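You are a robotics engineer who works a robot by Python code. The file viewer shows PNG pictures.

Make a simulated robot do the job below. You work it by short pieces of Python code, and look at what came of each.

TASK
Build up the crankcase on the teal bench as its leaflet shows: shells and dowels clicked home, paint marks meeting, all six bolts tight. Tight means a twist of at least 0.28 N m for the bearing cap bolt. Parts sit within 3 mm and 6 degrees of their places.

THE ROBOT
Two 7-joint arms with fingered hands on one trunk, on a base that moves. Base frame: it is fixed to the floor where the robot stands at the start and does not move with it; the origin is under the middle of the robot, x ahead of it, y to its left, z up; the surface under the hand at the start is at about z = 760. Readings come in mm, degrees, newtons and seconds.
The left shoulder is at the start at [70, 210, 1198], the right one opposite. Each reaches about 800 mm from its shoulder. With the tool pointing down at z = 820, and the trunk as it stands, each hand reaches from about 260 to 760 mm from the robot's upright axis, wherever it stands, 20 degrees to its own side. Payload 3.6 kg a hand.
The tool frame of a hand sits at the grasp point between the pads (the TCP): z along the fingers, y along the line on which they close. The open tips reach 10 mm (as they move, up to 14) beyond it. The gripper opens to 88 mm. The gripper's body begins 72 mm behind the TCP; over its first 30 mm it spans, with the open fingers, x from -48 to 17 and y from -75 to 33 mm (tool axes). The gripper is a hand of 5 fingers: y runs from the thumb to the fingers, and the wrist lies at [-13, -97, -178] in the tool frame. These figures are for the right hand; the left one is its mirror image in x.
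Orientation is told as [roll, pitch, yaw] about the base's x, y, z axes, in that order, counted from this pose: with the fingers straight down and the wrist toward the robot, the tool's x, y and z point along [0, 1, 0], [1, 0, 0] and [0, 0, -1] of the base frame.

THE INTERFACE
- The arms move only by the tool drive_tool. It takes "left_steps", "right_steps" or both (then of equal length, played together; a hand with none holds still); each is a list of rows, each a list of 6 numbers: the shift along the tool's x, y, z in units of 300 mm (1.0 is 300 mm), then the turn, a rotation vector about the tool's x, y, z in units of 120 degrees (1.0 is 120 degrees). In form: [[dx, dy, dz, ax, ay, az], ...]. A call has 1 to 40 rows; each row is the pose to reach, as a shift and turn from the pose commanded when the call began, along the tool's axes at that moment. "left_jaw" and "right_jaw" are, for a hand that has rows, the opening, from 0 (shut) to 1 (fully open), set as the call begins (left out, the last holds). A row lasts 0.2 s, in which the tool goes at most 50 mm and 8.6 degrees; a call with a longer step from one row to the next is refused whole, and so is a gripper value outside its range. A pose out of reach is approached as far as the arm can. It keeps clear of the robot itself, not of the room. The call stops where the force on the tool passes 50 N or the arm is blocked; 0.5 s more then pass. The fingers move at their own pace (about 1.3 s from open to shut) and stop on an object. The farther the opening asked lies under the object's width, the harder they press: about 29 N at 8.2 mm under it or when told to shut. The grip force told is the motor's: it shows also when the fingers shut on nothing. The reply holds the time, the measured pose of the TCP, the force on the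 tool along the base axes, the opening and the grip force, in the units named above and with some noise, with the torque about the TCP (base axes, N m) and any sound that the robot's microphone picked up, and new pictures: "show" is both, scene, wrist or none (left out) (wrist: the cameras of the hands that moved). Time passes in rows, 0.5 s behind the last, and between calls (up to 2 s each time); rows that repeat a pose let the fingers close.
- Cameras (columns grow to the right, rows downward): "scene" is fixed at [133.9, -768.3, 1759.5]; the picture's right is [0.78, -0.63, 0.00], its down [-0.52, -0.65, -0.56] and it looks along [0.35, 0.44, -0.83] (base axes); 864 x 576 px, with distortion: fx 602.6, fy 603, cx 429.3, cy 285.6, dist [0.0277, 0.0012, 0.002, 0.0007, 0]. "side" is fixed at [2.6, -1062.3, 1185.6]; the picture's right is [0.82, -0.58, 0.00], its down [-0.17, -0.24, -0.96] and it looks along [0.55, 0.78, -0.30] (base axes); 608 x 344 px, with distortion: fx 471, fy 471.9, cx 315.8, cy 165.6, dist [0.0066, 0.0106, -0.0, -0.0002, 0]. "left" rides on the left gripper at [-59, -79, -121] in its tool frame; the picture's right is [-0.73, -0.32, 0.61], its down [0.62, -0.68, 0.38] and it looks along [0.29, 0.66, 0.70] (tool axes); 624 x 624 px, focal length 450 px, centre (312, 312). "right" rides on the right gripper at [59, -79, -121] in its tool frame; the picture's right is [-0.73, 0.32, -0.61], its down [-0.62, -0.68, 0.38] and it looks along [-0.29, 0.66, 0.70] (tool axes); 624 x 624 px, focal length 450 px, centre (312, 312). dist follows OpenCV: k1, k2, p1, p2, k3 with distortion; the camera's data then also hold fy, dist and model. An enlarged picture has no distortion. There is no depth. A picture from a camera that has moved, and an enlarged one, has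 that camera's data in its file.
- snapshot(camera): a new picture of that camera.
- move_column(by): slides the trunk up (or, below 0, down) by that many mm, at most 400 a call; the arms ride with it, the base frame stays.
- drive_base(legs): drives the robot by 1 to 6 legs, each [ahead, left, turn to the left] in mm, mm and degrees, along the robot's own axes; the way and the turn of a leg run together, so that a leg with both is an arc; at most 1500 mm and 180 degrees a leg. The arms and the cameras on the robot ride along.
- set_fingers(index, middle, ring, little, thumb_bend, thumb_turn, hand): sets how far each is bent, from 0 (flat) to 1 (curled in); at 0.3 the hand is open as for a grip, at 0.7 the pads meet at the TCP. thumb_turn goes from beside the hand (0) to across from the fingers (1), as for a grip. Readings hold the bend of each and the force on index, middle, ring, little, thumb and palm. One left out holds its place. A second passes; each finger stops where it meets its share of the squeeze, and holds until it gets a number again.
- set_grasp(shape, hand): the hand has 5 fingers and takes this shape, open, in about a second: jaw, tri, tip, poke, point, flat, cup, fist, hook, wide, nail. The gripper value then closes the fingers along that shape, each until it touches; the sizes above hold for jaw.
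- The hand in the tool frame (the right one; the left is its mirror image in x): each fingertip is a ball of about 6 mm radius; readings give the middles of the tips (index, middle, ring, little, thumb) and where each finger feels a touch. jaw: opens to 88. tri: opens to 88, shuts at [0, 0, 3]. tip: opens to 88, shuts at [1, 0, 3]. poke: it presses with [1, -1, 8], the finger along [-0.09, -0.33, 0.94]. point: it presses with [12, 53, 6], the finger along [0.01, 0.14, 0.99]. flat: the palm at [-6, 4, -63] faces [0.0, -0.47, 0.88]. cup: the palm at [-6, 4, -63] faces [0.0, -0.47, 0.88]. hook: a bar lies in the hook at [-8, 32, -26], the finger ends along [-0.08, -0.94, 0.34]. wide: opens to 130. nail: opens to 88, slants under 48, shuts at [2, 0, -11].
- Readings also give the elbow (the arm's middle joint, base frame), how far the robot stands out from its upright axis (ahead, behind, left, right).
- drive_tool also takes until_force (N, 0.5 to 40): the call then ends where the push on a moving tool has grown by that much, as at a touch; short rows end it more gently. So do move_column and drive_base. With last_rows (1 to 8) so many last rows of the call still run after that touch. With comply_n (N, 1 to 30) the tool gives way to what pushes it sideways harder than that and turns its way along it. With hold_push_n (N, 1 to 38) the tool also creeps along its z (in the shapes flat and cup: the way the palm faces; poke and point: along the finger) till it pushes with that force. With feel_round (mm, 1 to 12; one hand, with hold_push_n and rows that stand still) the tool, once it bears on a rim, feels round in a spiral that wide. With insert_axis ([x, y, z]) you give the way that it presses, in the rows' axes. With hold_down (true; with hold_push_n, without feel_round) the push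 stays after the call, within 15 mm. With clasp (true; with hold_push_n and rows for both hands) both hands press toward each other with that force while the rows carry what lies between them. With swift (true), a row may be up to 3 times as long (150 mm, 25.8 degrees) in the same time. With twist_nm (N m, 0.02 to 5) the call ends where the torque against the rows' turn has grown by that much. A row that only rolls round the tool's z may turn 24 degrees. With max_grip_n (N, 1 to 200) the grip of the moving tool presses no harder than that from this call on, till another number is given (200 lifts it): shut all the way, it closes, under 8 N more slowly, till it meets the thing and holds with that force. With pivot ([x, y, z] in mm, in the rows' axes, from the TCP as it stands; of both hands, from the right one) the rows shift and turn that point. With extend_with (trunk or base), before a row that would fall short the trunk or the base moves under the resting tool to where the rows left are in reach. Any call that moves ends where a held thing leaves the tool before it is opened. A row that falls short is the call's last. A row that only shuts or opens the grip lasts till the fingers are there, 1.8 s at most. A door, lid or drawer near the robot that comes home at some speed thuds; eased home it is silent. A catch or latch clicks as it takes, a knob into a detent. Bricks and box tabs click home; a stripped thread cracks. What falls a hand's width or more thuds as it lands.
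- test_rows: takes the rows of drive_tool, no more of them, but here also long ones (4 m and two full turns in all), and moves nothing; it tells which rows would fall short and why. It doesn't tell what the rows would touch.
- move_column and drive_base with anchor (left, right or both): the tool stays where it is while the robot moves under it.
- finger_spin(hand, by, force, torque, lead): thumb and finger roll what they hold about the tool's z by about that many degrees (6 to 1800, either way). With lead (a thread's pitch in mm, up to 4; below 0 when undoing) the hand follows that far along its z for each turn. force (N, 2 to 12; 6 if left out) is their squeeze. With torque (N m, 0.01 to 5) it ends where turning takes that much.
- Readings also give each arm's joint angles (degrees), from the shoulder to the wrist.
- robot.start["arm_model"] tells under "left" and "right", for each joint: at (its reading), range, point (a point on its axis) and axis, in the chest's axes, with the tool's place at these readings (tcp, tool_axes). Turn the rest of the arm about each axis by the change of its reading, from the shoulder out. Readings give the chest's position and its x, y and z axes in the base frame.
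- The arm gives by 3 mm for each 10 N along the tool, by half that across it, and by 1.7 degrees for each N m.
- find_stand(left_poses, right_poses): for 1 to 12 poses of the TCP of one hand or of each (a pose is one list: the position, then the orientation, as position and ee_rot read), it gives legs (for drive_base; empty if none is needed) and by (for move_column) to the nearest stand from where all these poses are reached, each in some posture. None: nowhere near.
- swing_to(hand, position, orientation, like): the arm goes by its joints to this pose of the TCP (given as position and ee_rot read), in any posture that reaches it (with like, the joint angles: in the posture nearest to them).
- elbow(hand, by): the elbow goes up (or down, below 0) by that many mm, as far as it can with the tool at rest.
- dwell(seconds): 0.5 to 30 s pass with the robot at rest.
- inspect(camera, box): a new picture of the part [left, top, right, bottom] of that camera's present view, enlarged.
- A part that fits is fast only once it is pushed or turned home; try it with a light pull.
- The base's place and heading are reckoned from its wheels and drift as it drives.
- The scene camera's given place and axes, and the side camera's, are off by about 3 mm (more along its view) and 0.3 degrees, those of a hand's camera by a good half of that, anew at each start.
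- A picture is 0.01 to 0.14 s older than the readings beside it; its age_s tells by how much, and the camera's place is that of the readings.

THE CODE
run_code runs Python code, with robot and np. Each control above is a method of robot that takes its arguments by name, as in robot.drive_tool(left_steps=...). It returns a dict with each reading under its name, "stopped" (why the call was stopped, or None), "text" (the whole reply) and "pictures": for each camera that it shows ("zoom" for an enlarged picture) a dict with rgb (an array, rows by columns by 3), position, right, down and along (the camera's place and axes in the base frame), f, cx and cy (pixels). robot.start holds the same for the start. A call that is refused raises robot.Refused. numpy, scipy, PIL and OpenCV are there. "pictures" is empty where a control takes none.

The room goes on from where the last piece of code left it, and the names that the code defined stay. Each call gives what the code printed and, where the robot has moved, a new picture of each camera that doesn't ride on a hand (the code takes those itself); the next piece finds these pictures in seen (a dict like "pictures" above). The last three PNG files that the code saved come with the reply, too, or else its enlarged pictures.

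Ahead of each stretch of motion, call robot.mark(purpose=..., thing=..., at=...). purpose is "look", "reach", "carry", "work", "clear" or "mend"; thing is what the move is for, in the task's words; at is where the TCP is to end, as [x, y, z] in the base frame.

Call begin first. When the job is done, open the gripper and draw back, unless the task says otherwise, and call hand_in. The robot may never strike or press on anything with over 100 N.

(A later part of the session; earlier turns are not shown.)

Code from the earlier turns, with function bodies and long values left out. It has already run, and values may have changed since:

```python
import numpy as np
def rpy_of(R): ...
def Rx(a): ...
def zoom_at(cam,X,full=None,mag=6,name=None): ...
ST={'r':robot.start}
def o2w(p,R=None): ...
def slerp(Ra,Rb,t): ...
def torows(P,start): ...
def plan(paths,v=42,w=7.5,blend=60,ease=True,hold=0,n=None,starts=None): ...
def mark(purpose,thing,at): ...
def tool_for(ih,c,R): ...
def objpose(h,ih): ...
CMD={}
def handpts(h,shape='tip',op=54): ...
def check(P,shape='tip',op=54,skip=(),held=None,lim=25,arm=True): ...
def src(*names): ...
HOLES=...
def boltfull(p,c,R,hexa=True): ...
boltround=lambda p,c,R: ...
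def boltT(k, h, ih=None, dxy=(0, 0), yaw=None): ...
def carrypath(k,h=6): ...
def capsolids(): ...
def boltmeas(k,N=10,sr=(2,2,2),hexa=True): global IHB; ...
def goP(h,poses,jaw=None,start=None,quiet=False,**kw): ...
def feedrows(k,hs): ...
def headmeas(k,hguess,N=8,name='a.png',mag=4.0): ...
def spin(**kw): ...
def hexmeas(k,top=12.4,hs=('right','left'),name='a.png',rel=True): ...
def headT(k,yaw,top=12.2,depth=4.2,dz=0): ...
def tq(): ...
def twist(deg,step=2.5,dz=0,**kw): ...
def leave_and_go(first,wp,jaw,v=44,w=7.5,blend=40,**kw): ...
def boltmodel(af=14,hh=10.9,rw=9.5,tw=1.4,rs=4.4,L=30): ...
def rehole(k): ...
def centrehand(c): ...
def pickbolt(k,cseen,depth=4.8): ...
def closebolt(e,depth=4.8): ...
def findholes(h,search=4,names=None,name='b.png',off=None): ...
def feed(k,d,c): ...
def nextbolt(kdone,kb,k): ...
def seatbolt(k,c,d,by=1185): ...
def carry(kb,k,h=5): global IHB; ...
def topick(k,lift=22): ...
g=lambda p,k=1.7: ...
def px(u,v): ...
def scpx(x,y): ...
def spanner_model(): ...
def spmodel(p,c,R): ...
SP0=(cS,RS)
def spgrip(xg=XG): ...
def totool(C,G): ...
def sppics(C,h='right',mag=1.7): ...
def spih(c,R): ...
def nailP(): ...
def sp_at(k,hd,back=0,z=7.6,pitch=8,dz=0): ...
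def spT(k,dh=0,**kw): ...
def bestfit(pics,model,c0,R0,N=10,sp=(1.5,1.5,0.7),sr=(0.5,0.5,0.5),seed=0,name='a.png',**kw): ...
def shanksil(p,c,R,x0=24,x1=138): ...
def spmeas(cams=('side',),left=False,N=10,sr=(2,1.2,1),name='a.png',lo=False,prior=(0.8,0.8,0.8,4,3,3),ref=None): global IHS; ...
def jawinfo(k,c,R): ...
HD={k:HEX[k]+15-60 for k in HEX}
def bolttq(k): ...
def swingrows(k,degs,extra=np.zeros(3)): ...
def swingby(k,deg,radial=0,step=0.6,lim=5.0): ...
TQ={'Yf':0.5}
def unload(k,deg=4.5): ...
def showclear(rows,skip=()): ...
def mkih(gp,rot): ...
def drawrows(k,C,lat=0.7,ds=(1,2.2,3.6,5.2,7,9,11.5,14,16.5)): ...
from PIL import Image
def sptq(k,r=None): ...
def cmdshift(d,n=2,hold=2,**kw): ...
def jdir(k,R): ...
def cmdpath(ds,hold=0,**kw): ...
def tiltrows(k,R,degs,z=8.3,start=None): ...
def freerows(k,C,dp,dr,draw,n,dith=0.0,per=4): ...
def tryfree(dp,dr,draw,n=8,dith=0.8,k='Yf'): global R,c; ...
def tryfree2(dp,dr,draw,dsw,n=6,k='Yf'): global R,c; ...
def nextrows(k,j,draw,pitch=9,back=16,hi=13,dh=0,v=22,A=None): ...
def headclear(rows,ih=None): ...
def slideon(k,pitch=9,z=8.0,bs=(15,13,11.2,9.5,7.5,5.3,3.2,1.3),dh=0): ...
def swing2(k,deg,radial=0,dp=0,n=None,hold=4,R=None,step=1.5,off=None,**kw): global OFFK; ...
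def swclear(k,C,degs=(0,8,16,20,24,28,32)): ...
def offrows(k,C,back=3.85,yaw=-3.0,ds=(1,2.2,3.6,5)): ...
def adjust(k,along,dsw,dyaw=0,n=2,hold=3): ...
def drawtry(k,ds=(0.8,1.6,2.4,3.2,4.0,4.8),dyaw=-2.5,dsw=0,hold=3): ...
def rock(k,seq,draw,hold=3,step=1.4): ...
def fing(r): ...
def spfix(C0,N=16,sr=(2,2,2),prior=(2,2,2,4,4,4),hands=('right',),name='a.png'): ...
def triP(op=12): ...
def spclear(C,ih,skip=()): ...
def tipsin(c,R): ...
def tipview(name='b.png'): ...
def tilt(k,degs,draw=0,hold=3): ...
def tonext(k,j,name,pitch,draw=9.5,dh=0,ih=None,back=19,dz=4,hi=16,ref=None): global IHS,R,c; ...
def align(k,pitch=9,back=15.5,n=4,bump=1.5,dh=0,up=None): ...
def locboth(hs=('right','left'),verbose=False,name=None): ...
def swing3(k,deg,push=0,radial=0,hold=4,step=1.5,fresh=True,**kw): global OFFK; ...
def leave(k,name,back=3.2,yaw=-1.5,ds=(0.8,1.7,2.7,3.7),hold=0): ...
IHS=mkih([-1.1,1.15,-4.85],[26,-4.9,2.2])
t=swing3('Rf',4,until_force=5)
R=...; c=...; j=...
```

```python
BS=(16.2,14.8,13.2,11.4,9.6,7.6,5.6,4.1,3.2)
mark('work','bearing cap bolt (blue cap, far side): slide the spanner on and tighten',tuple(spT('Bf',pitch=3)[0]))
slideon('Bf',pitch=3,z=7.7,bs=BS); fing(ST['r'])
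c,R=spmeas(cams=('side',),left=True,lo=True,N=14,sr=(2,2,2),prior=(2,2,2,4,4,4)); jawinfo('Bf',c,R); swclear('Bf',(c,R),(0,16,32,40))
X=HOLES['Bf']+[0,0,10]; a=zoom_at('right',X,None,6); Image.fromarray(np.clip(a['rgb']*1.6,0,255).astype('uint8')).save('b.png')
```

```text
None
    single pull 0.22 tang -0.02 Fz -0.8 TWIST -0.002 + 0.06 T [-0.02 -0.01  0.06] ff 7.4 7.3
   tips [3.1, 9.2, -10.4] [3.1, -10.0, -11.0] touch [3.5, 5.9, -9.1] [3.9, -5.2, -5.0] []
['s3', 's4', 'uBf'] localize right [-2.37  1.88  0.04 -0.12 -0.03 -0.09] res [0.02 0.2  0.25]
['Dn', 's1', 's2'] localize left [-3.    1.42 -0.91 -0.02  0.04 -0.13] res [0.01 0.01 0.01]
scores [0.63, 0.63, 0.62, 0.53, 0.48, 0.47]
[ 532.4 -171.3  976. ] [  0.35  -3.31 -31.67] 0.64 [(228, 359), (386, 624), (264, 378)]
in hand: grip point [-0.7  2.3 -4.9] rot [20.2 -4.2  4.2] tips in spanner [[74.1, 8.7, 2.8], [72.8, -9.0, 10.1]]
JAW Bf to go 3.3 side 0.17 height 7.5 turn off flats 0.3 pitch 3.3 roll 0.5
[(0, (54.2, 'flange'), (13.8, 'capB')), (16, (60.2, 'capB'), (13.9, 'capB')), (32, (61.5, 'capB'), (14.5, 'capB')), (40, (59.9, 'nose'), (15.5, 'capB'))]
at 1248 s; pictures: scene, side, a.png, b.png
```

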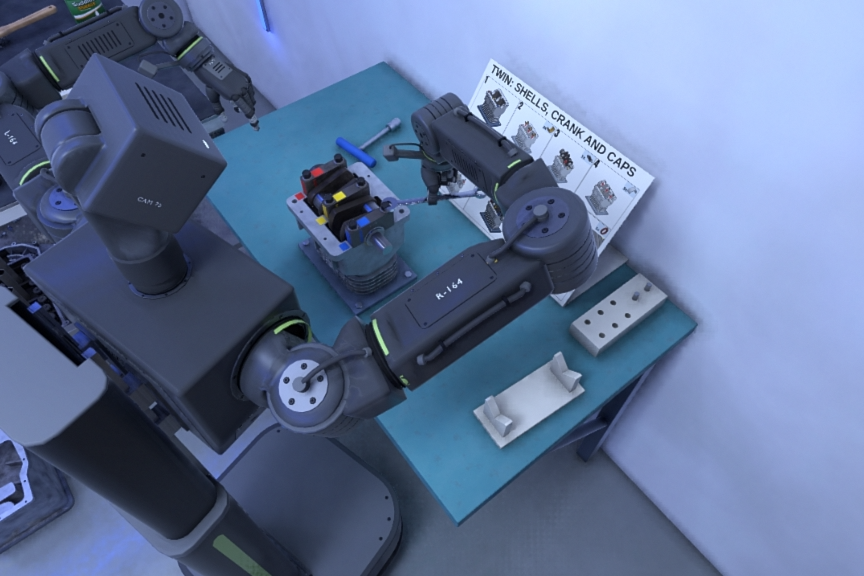

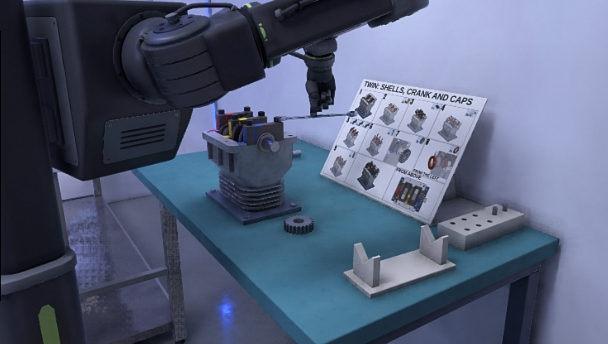

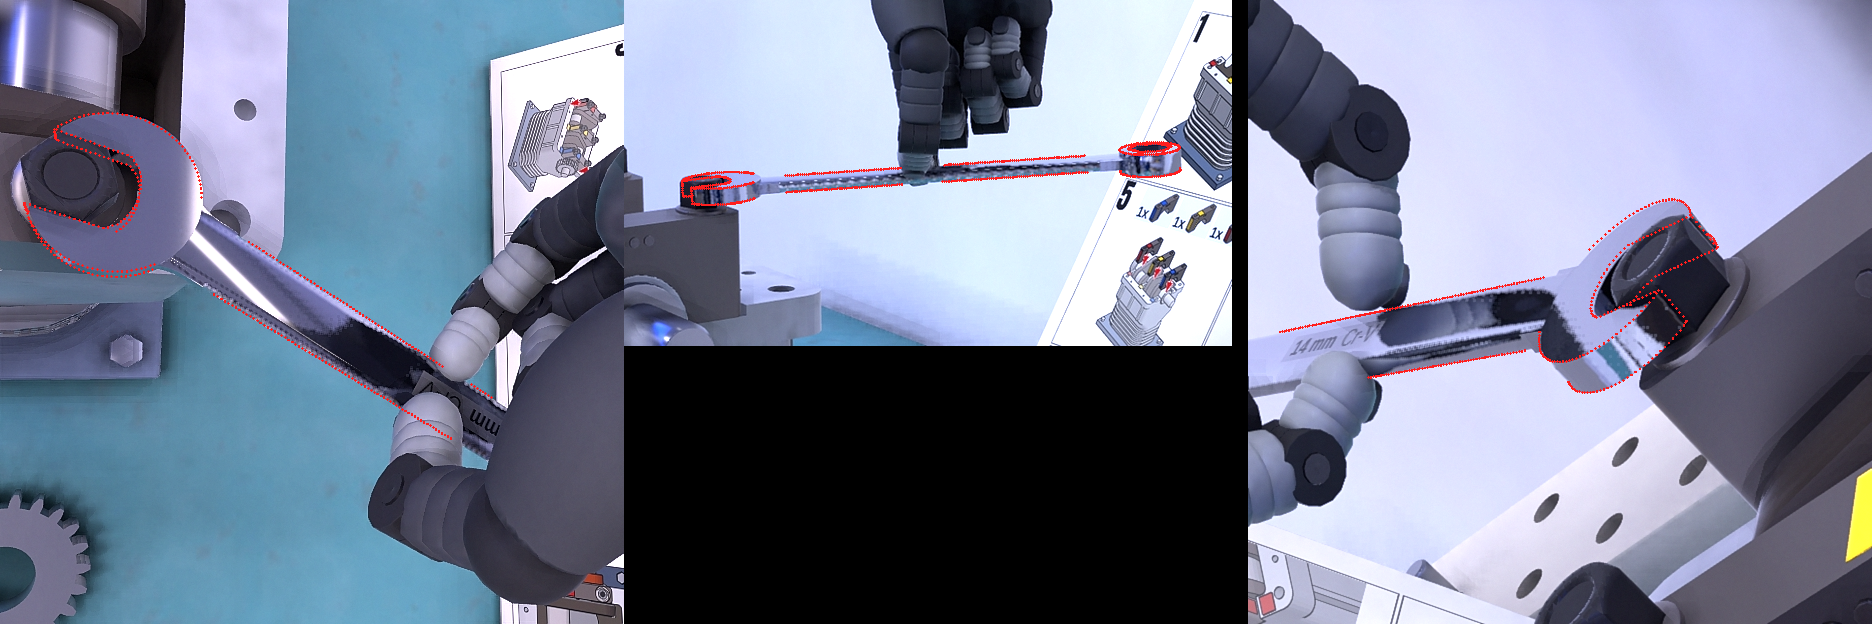

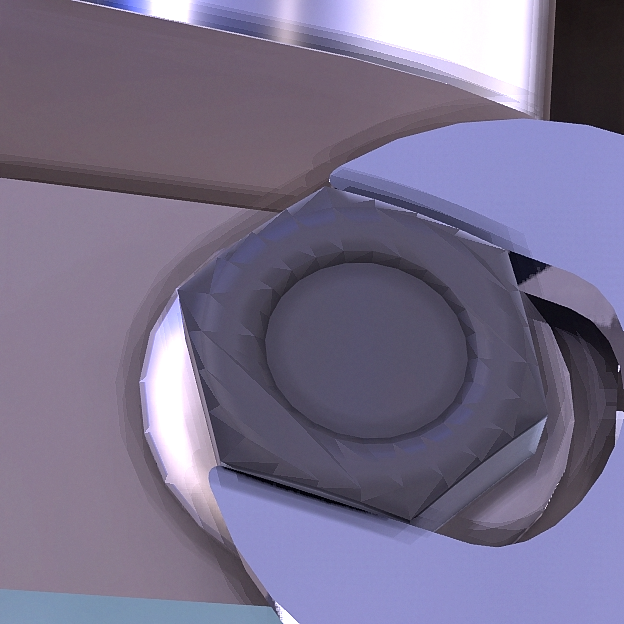

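```python
t=swing3('Bf',27,push=0.2,until_force=8)
c,R=spmeas(cams=('side',),left=True,lo=True,N=14,sr=(2,2,2),prior=(2,2,2,4,4,4)); jawinfo('Bf',c,R)
```

```text
t 1253.4 None []
    mean pull -0.13 tang 4.7 Fz -1.25 TWIST 0.397 + 0.02 T [-0.01  0.02  0.02] ff 10.3 5.6
   tips [2.8, 10.1, -10.5] [2.8, -10.2, -11.9] touch [2.1, 6.9, -9.4] [5.0, -5.9, -5.8] []
['Df', 's4', 'uBf'] localize right [-1.69  2.36  0.74 -0.09 -0.01 -0.09] res [0.11 0.06 0.33]
['Dn', 's1', 's2'] localize left [-3.11  1.52 -0.97 -0.03  0.04 -0.1 ] res [0.02 0.02 0.01]
scores [0.49, 0.48, 0.48, 0.48, 0.44, 0.35]
[ 530.4 -174.1  976. ] [ -0.16  -3.15 -57.68] 0.49 [(166, 360), (286, 581), (241, 468)]
in hand: grip point [-1.5  2.9 -5.2] rot [19.9 -4.6  5.3] tips in spanner [[73.8, 9.0, 2.7], [72.1, -9.5, 11.0]]
JAW Bf to go 2.9 side 0.19 height 7.53 turn off flats -25.7 pitch 3.0 roll 1.0
at 1253 s; pictures: scene, side, a.png
```

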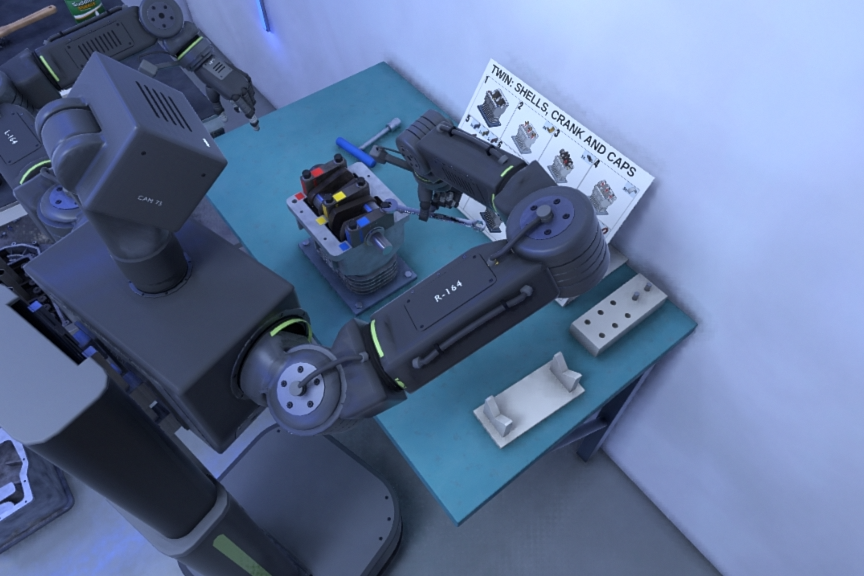

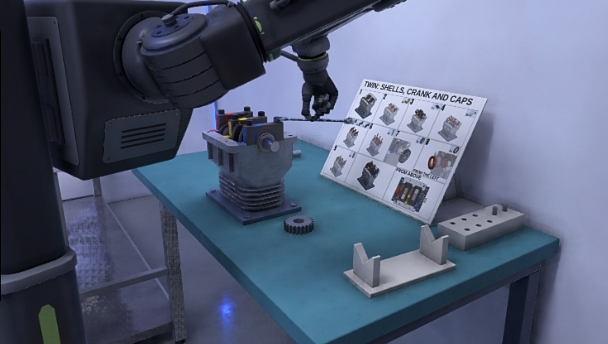

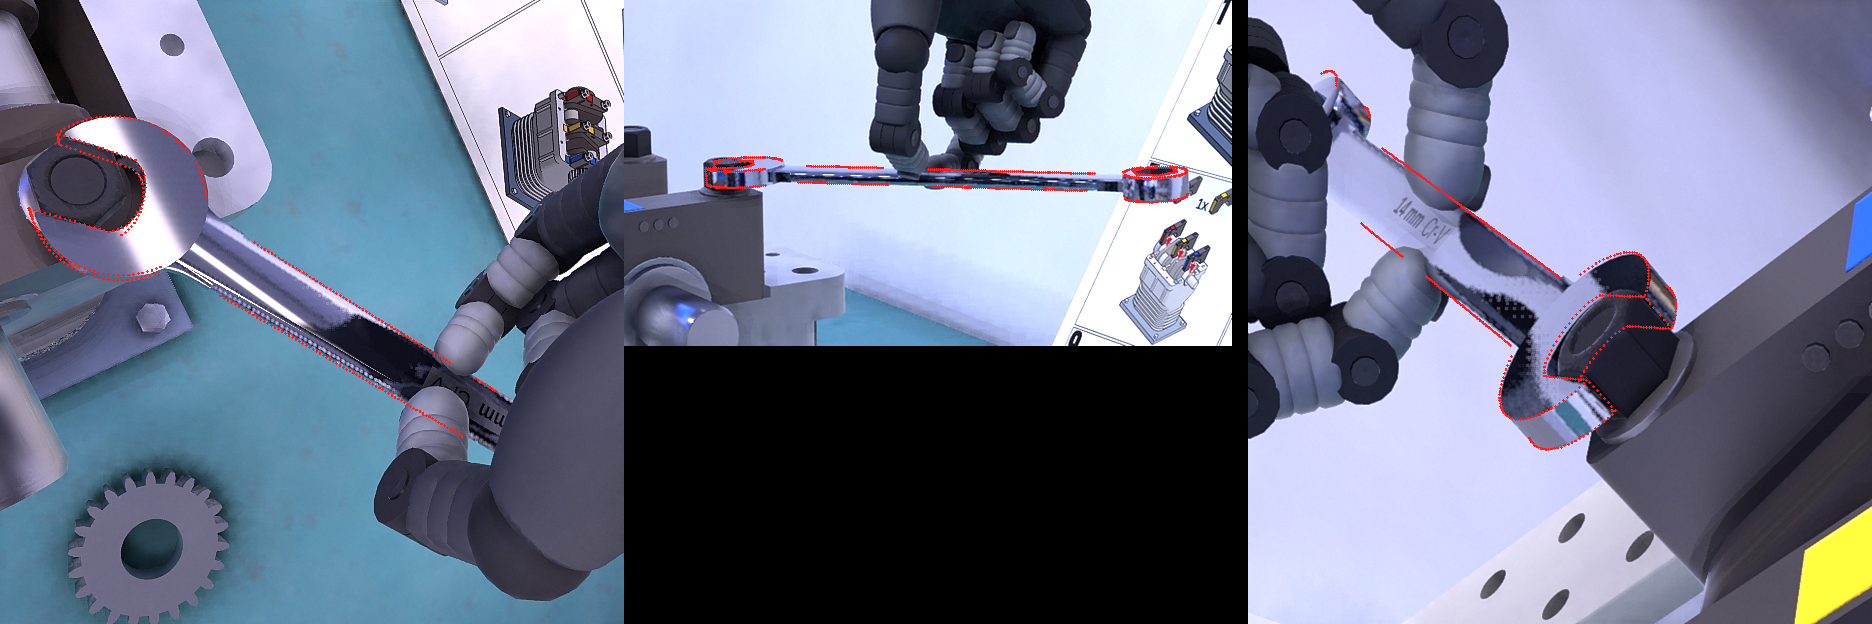

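```python
TQ['Bf']=0.41
j,pull=leave('Bf','blue cap far bolt',back=3.0,yaw=-1.5); print(pull)
if pull<2.3:
    IHN=mkih([-1.2,2.4,-4.9],[20.3,-4.2,4.2])
    tonext('Bn',j,'blue cap near bolt',7,draw=11,back=19,dz=1.5,hi=14)
```

```text
single pull 0.06 tang -0.08 Fz -0.6 TWIST -0.007 + 0.02 T [-0.   -0.03  0.02] ff 7.6 6.8
   tips [2.5, 8.9, -10.2] [3.0, -11.1, -12.5] touch [2.1, 4.8, -9.3] [6.2, -7.4, -5.7] []
0.07682613544901326
clear (11.1, 'capB')
every row is in reach
right fingertips at the last pose, as 
t=1258.6 right p=[ 538.7  -220.07  983.49] rpy=[-4.02 18.21 49.22] F=[ 0.2  0.8 -0.7] T=[-0.03  0.    0.  ] w=6.0 g=8.1 ff=[7.4, 0.0, 0.0, 0.0, 6.5, 0.0] q=[117.4, 29.6, -111.7, 115.4, 91.6, -63.2, 48.5] cz=1135.7
   tips [2.5, 8.9, -10.2] [1.9, -11.1, -11.7] touch [2.0, 5.6, -9.2] [3.6, -8.0, -5.2] []
['Df', 's3', 's4', 'uYf', 'uBn', 'uBf'] localize right [-0.22  1.46  0.63 -0.16  0.1  -0.08] res [0.08 0.04 0.1  0.07 0.07 0.08]
['Dn', 's1', 's2'] localize left [-3.07  1.44 -0.83 -0.02  0.04 -0.1 ] res [0.02 0.03 0.  ]
scores [0.7, 0.7, 0.7, 0.7, 0.7, 0.7]
[ 477.9 -174.7  979.4] [  2.45  -6.57 -33.54] 0.7 [(198, 347), (469, 625), (274, 361)]
in hand: grip point [-2.1  2.5 -4.5] rot [21.3 -4.6  4.9] tips in spanner [[73.5, 8.4, 3.1], [72.5, -9.6, 11.8]]
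JAW Bn to go 17.7 side 0.11 height 10.6 turn off flats 0.5 pitch 7.0 roll -0.7
at 1259 s; pictures: scene, side, a.png
```

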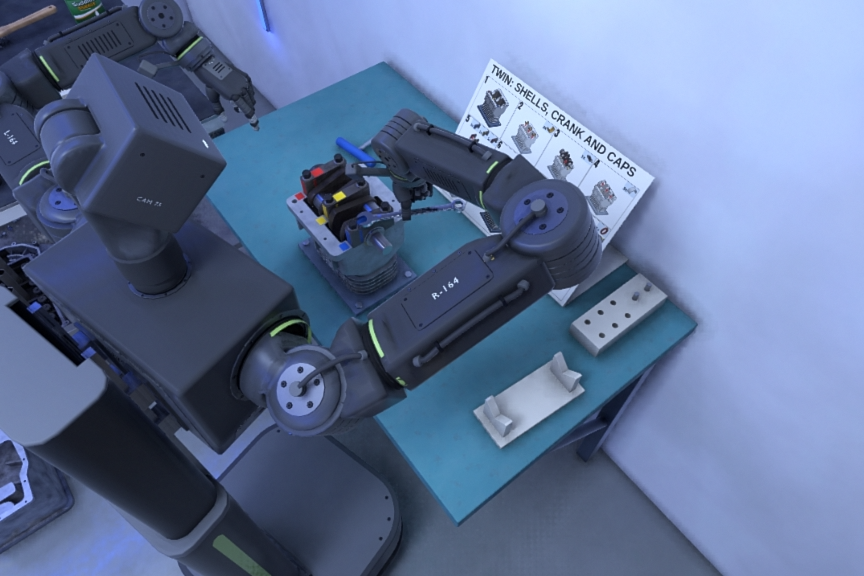

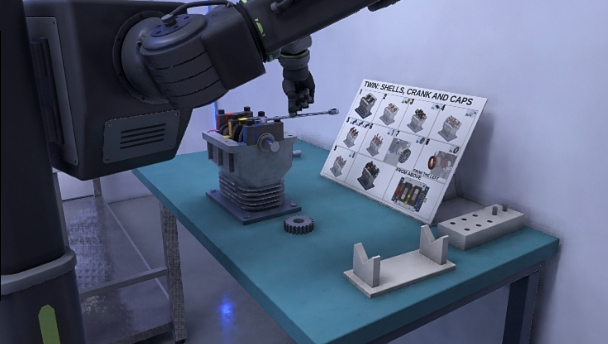

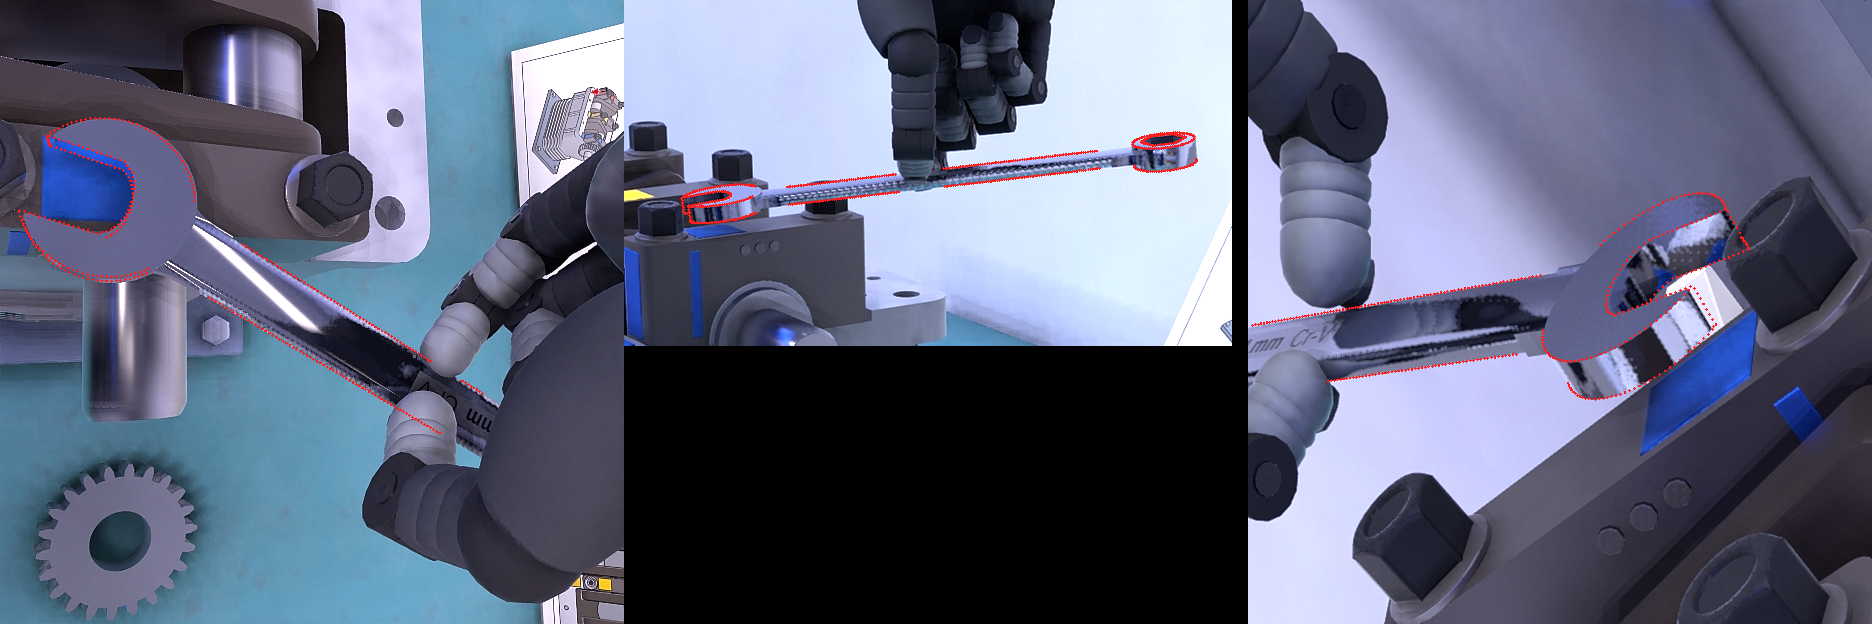

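```python
mark('work','bearing cap bolt (blue cap, near side): slide the spanner on and tighten',tuple(spT('Bn',pitch=7)[0]))
print([spclear(sp_at('Bn',HD['Bn'],back=b,pitch=6.5,z=7.7),IHS,('hBn',)) for b in (15,8,3)])
slideon('Bn',pitch=6.5,z=7.7,bs=BS); fing(ST['r'])
c,R=spmeas(cams=('side',),left=True,lo=True,N=14,sr=(2,2,2),prior=(2,2,2,4,4,4)); jawinfo('Bn',c,R); swclear('Bn',(c,R),(0,16,32,40))
X=HOLES['Bn']+[0,0,10]; a=zoom_at('right',X,None,6); Image.fromarray(np.clip(a['rgb']*1.6,0,255).astype('uint8')).save('b.png')
```

```text
[((20.0, 'hBf'), (8.8, 'capB')), ((14.8, 'hBf'), (8.2, 'capB')), ((11.8, 'hBf'), (8.0, 'capB'))]
None
    single pull -0.49 tang 0.34 Fz -0.6 TWIST 0.029 + 0.04 T [-0.01 -0.02  0.04] ff 7.5 6.4
   tips [2.5, 8.9, -10.2] [2.2, -9.7, -12.0] touch [2.7, 5.2, -8.8] [2.9, -6.4, -6.1] []
['s3', 's4', 'uYf', 'uBn', 'uBf'] localize right [-1.1   1.6   2.01 -0.22  0.09 -0.08] res [0.03 0.17 0.1  0.12 0.17]
['Dn', 's1', 's2'] localize left [-3.06  1.52 -0.85 -0.02  0.04 -0.1 ] res [0.03 0.03 0.  ]
scores [0.66, 0.65, 0.65, 0.65, 0.64, 0.44]
[ 465.  -170.3  976. ] [  1.82  -6.31 -34.43] 0.65 [(184, 337), (418, 624), (255, 356)]
in hand: grip point [-2.2  2.3 -4.5] rot [21.2 -4.1  4.6] tips in spanner [[73.2, 8.6, 3.1], [72.2, -8.0, 11.5]]
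JAW Bn to go 4.0 side 0.31 height 7.26 turn off flats -0.4 pitch 6.6 roll -0.1
[(0, (12.0, 'hBf'), (7.6, 'capB')), (16, (27.5, 'hBf'), (10.5, 'capB')), (32, (42.7, 'nose'), (14.9, 'capB')), (40, (44.8, 'nose'), (16.8, 'capB'))]
at 1261 s; pictures: scene, side, a.png, b.png
```

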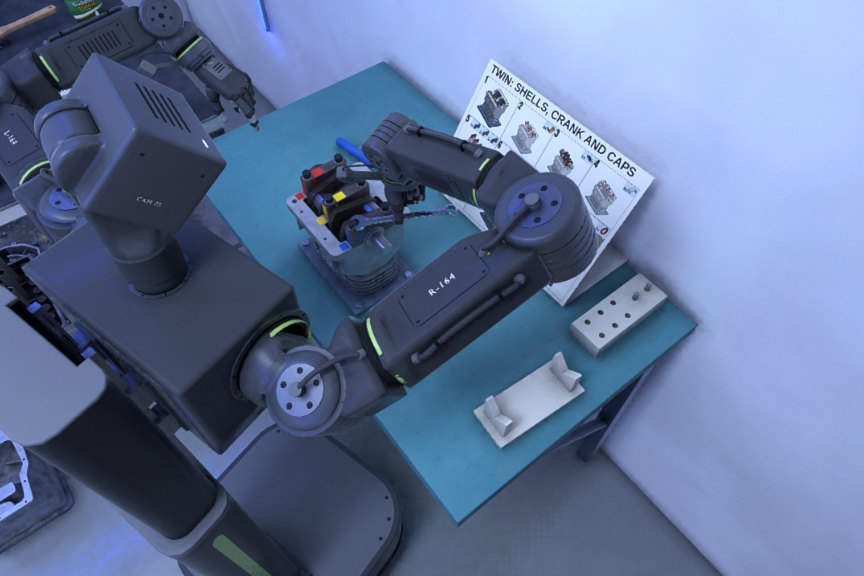

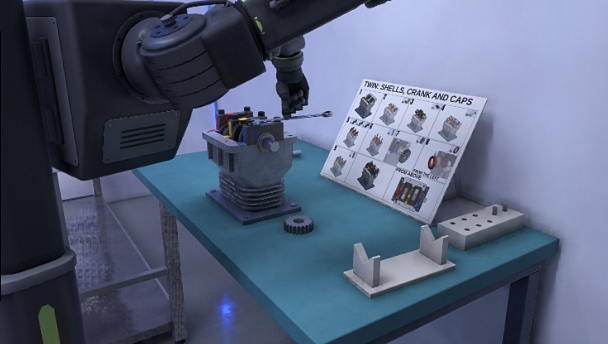

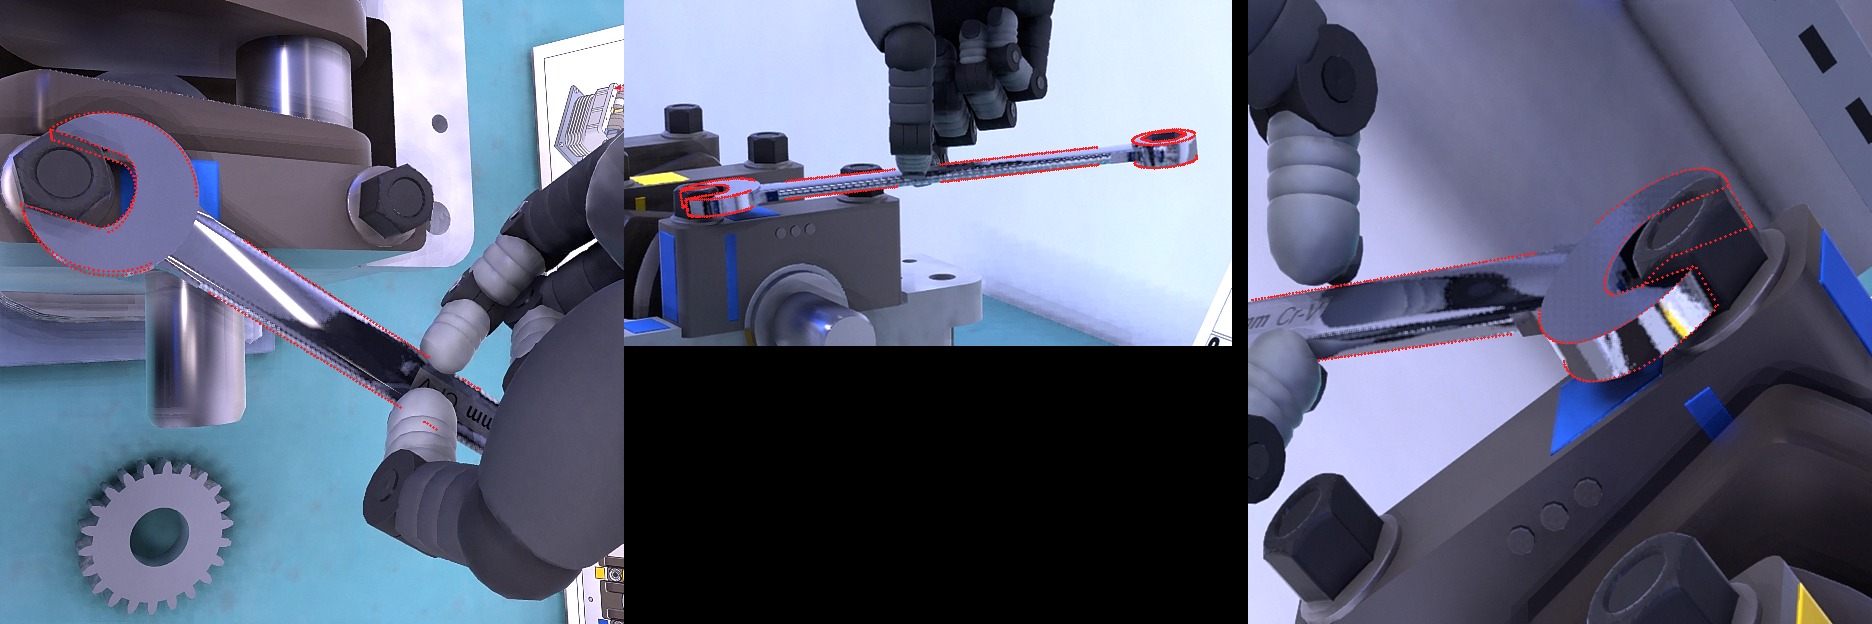

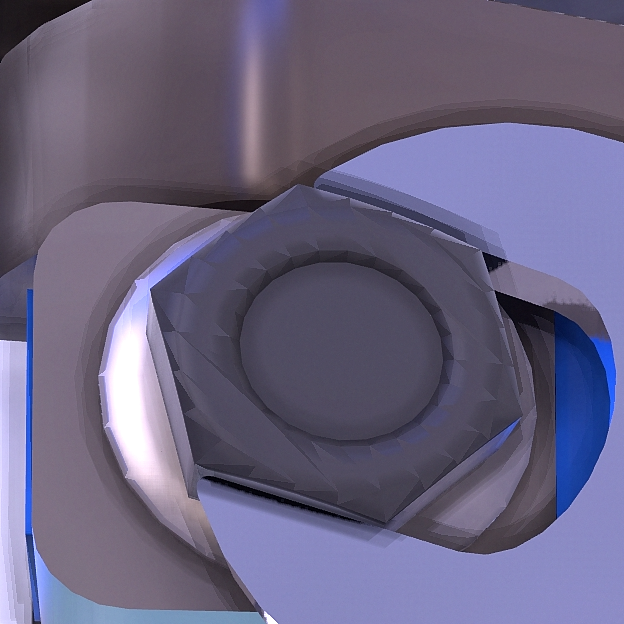

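```python
t=swing3('Bn',26,push=0.6,until_force=8)
c,R=spmeas(cams=('side',),left=True,lo=True,N=14,sr=(2,2,2),prior=(2,2,2,4,4,4)); jawinfo('Bn',c,R)
```

```text
t 1265.5 None []
    mean pull -1.67 tang 4.75 Fz -0.63 TWIST 0.399 + -0.02 T [ 0.01  0.01 -0.02] ff 10.4 5.1
   tips [2.5, 8.9, -10.2] [2.2, -9.7, -12.0] touch [2.0, 5.6, -8.9] [2.8, -6.2, -5.4] []
['s4', 'uBn', 'uBf'] localize right [-1.49  1.75  0.4  -0.11  0.11 -0.1 ] res [0.18 0.13 0.19]
['Dn', 's1', 's2'] localize left [-3.12  1.48 -0.84 -0.02  0.04 -0.1 ] res [0.03 0.03 0.  ]
scores [0.57, 0.57, 0.57, 0.56, 0.45, 0.37]
[ 462.8 -173.3  975.8] [  1.38  -6.12 -60.01] 0.57 [(185, 348), (306, 555), (257, 407)]
in hand: grip point [-2.3  2.9 -4.9] rot [21.  -4.   4.8] tips in spanner [[73.1, 8.0, 2.9], [72.0, -8.7, 11.3]]
JAW Bn to go 3.6 side 0.28 height 7.13 turn off flats -26.0 pitch 6.3 roll 0.3
at 1266 s; pictures: scene, side, a.png
```

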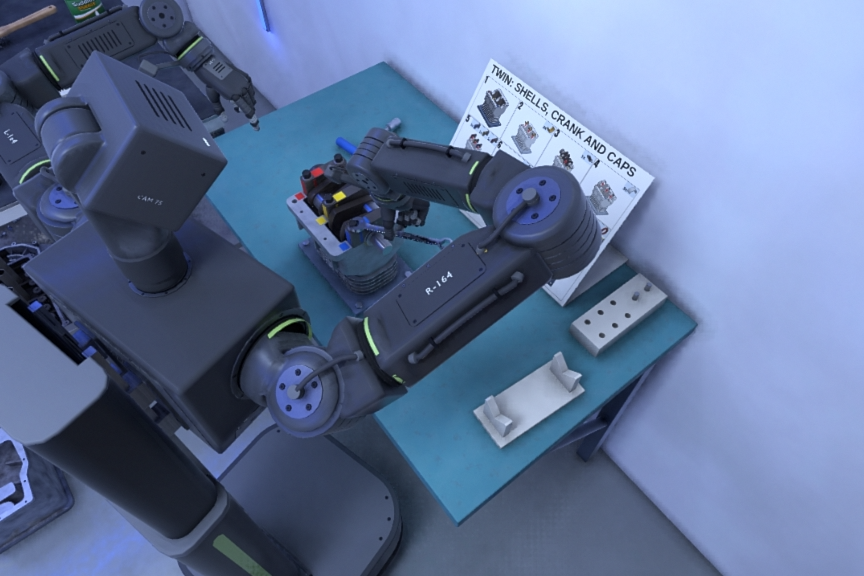

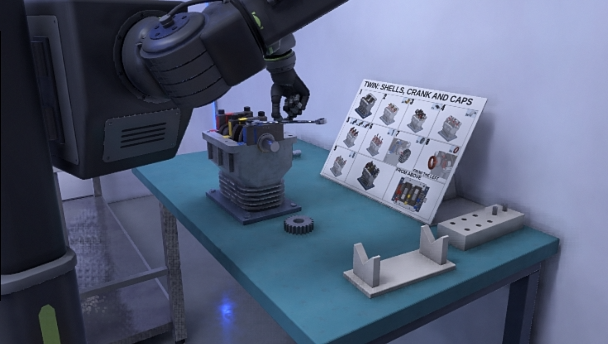

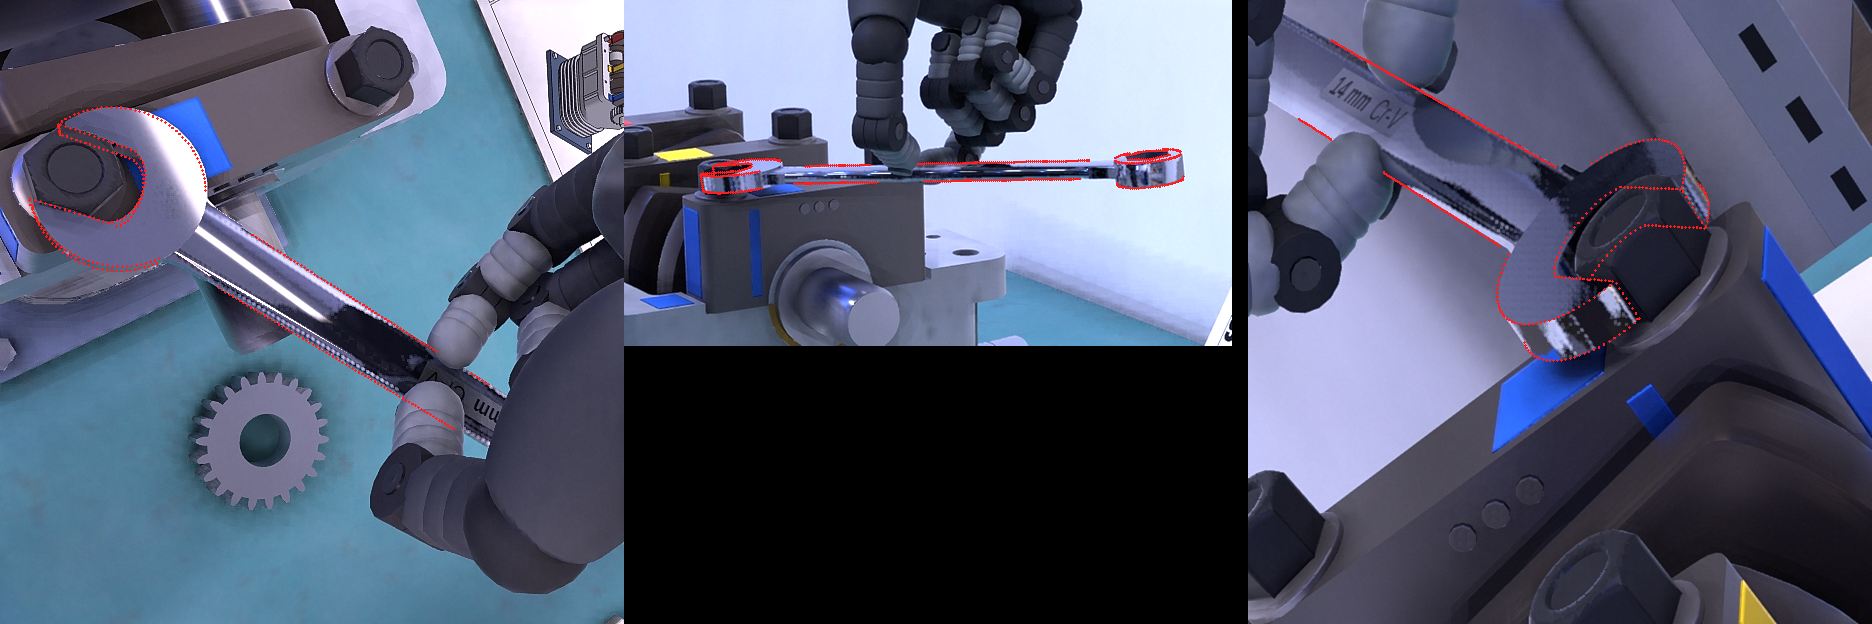

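```python
TQ['Bn']=0.40
j,pull=leave('Bn','blue cap near bolt',back=3.0,yaw=-1.5,ds=(1,2.2,3.5,5)); print(pull)
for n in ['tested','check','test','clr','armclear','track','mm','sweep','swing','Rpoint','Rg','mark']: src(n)
```

```text
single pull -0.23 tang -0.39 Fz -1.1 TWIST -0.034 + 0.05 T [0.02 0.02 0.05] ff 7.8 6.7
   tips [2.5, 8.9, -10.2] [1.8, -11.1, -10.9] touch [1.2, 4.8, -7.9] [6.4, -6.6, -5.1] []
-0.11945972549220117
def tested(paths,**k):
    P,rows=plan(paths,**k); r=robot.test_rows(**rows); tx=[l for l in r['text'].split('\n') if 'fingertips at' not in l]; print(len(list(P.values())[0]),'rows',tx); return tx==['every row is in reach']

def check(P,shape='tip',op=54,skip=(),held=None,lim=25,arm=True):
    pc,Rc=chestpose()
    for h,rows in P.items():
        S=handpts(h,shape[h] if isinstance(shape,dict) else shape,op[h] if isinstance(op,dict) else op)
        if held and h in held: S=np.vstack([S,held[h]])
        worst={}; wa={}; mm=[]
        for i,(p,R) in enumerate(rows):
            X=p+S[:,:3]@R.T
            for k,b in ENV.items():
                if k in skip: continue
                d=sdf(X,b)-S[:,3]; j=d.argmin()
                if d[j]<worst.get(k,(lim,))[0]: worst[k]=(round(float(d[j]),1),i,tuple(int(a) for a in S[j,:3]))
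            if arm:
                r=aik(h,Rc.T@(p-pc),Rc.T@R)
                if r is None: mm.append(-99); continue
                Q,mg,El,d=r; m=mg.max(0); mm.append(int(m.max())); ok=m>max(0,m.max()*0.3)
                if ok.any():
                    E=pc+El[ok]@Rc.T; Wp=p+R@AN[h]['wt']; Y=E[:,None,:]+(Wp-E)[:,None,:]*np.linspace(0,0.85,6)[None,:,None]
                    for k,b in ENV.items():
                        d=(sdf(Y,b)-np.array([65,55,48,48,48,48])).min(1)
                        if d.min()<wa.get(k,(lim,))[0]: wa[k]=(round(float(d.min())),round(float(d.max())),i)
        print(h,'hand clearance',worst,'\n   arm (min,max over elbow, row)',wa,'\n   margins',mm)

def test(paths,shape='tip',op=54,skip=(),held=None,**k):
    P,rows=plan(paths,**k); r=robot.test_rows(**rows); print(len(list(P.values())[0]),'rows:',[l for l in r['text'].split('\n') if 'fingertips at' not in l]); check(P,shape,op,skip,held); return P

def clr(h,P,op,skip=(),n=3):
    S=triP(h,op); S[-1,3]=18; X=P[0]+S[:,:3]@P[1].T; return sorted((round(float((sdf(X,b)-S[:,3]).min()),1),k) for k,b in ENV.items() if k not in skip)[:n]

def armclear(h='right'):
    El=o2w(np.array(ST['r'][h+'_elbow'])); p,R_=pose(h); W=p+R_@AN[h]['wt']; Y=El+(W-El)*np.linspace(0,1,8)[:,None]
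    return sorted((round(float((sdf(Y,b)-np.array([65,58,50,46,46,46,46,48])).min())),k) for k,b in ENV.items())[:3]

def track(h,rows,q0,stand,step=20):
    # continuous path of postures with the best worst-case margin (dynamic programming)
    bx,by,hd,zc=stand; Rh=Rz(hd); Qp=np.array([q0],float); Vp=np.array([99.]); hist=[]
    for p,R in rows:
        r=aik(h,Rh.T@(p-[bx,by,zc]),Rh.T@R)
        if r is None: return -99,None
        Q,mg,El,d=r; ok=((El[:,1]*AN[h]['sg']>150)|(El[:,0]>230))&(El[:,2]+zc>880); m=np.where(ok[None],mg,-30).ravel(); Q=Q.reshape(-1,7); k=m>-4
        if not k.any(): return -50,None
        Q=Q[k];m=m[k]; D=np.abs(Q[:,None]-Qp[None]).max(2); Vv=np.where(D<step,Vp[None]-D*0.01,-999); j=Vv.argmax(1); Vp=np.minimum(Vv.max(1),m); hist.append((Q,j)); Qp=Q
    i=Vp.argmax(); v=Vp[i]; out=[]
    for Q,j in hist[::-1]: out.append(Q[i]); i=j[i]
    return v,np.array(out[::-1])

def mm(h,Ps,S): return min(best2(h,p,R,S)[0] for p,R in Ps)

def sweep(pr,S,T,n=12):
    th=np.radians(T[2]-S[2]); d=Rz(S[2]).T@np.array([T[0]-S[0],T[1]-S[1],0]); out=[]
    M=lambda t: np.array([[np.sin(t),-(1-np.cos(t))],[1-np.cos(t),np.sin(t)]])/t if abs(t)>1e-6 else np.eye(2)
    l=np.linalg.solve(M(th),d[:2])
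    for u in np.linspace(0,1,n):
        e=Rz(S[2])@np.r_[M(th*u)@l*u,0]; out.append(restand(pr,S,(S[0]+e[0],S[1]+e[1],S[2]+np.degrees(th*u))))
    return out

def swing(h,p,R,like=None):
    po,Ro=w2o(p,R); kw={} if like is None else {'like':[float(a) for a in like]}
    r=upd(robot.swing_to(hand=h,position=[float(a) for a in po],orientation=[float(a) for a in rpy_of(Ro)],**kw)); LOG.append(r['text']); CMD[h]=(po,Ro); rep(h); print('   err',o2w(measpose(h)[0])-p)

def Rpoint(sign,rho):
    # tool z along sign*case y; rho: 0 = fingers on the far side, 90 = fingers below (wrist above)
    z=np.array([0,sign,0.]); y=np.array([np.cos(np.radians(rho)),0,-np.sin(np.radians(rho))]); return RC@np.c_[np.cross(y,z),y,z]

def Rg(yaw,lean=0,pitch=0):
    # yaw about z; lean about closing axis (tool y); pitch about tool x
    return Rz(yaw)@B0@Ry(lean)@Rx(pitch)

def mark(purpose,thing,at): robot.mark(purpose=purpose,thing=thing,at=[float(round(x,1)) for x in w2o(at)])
at 1267 s; pictures: scene, side
```

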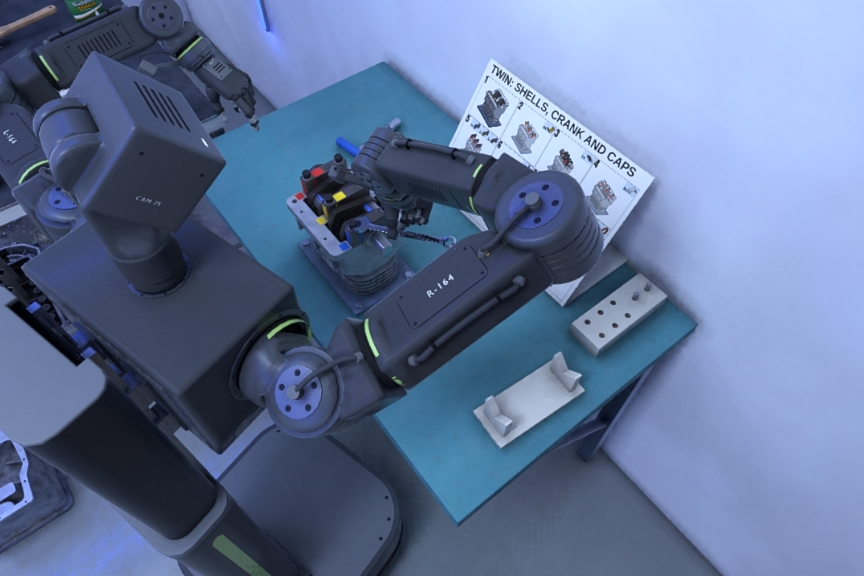

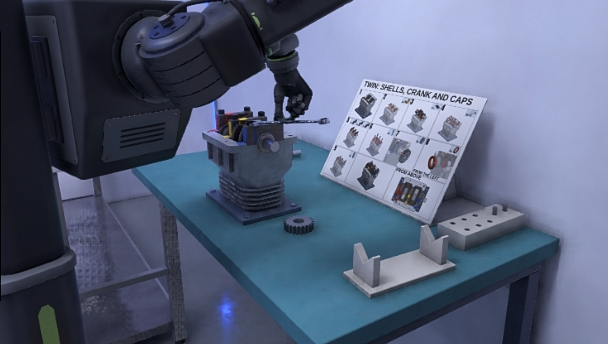

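```python
triP=lambda h,op: handpts(h,'tri',op)
IHS=mkih([-2.1,2.4,-4.6],[21.3,-4.3,4.6])
def spdown(dz,roll=10): 
    R_=SP0[1]@Rx(roll); return tool_for(IHS,SP0[0]+[0,0,dz],R_)
p,Rt=o2w(*CMD['right'])
first=[(p-j*b+[0,0,z],Rt) for b,z in ((2.5,0),(5.5,0),(9,0),(13,0.5),(20,2))]
Tm=spdown(14); A=first[-1]
wp=[(np.array([528,-335,955.]),slerp(A[1],Tm[1],0.45)),(Tm[0]+[0,0,60],Tm[1]),Tm]
P,rows=plan({'right':wp},40,6.5,50,True,0,None,{'right':A}); allr=first+P['right']; print(len(allr),rpy_of(Tm[1]),Tm[0])
print([min(spclear((p_+R_@IHS[0],R_@IHS[1]),IHS)) for p_,R_ in allr[3:]])
print(robot.test_rows(right_steps=torows(allr,(p,Rt)))['text'][:200]); check({'right':allr[4:]},'tip',12,skip=('bench',))
```

```text
16 [ 2.94 11.01 73.94] [ 513.   -377.22  771.85]
[(23.0, 'capB'), (27.9, 'capB'), (33.1, 'nose'), (33.0, 'nose'), (46.1, 'nose'), (64.1, 'nose'), (83.4, 'nose'), (94.6, 'nose'), (98.9, 'nose'), (77.2, 'gear'), (48.4, 'bench'), (24.3, 'bench'), (12.2, 'bench')]
every row is in reach
right fingertips at the last pose, as now bent (base frame): [[515.0, -352.0, 779.0], [526.0, -359.0, 819.0], [539.0, -363.0, 825.0], [549.0, -365.0, 828.0], [511.0, -371.0, 784.
right hand clearance {} 
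   arm (min,max over elbow, row) {} 
   margins [20, 19, 16, 14, 12, 11, 11, 12, 15, 18, 21, 22]
at 1267 s; pictures: scene, side
```

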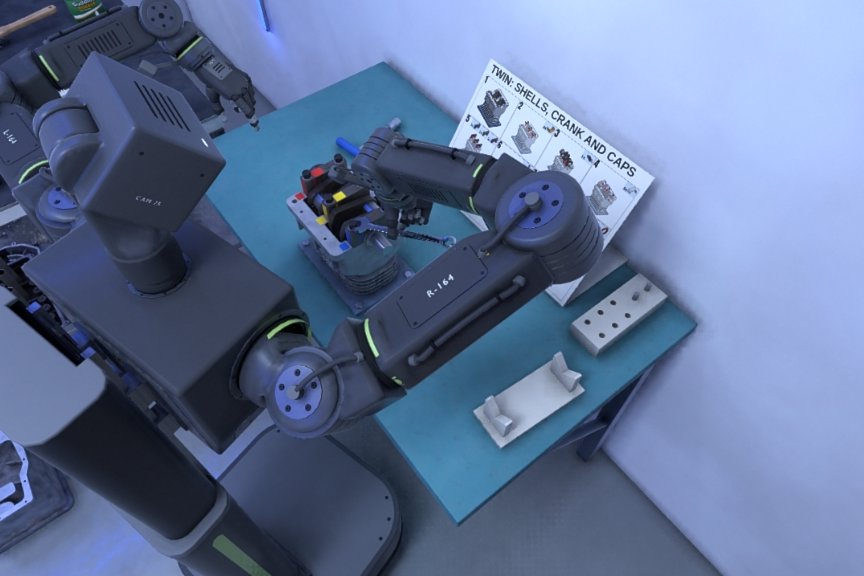

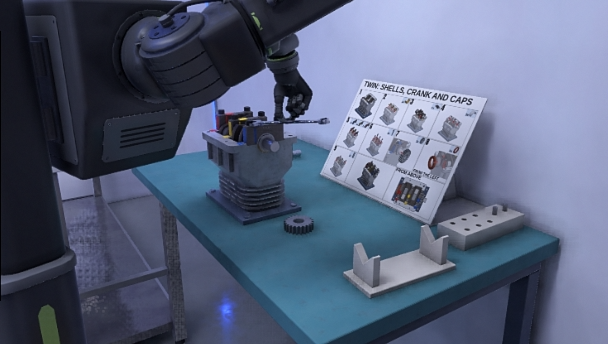

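```python
Tm=spdown(17); wp=[(np.array([528,-335,955.]),slerp(A[1],Tm[1],0.45)),(Tm[0]+[0,0,60],Tm[1]),Tm]
P,rows=plan({'right':wp},30,5.5,50,True,0,None,{'right':A}); allr=first+P['right']
mark('carry','spanner back to its place on the bench',tuple(spdown(0)[0]))
r=goP('right',allr,start=(p,Rt)); fing(r)
c,R=spmeas(cams=('side','scene'),left=False,lo=False,N=20,sr=(4,3,3),prior=(2,2,2,8,5,5))
```

```text
t=1272.0 right p=[ 513.22 -376.95  773.47] rpy=[ 2.8  10.99 73.81] F=[-0.4  0.6 -1. ] T=[-0.05 -0.01  0.01] w=5.2 g=8.1 ff=[7.4, 0.0, 0.0, 0.1, 6.8, 0.0] q=[88.0, 62.6, -123.4, 122.7, 67.0, -35.4, 8.7] cz=1137.5
   tips [2.9, 8.1, -9.8] [3.0, -10.8, -11.4] touch [1.4, 5.0, -9.1] [1.8, -6.5, -5.0] []
scores [0.54, 0.53, 0.52, 0.51, 0.45, 0.35]
[ 439.1 -358.3  778.6] [ 13.91  -0.55 -13.12] 0.53 [(179, 347), (471, 634), (65, 359)]
in hand: grip point [-0.2  0.3 -6. ] rot [24.7 -3.9  2.9] tips in spanner [[74.6, 8.9, 0.2], [73.6, -7.6, 9.6]]
at 1272 s; pictures: scene, side
```

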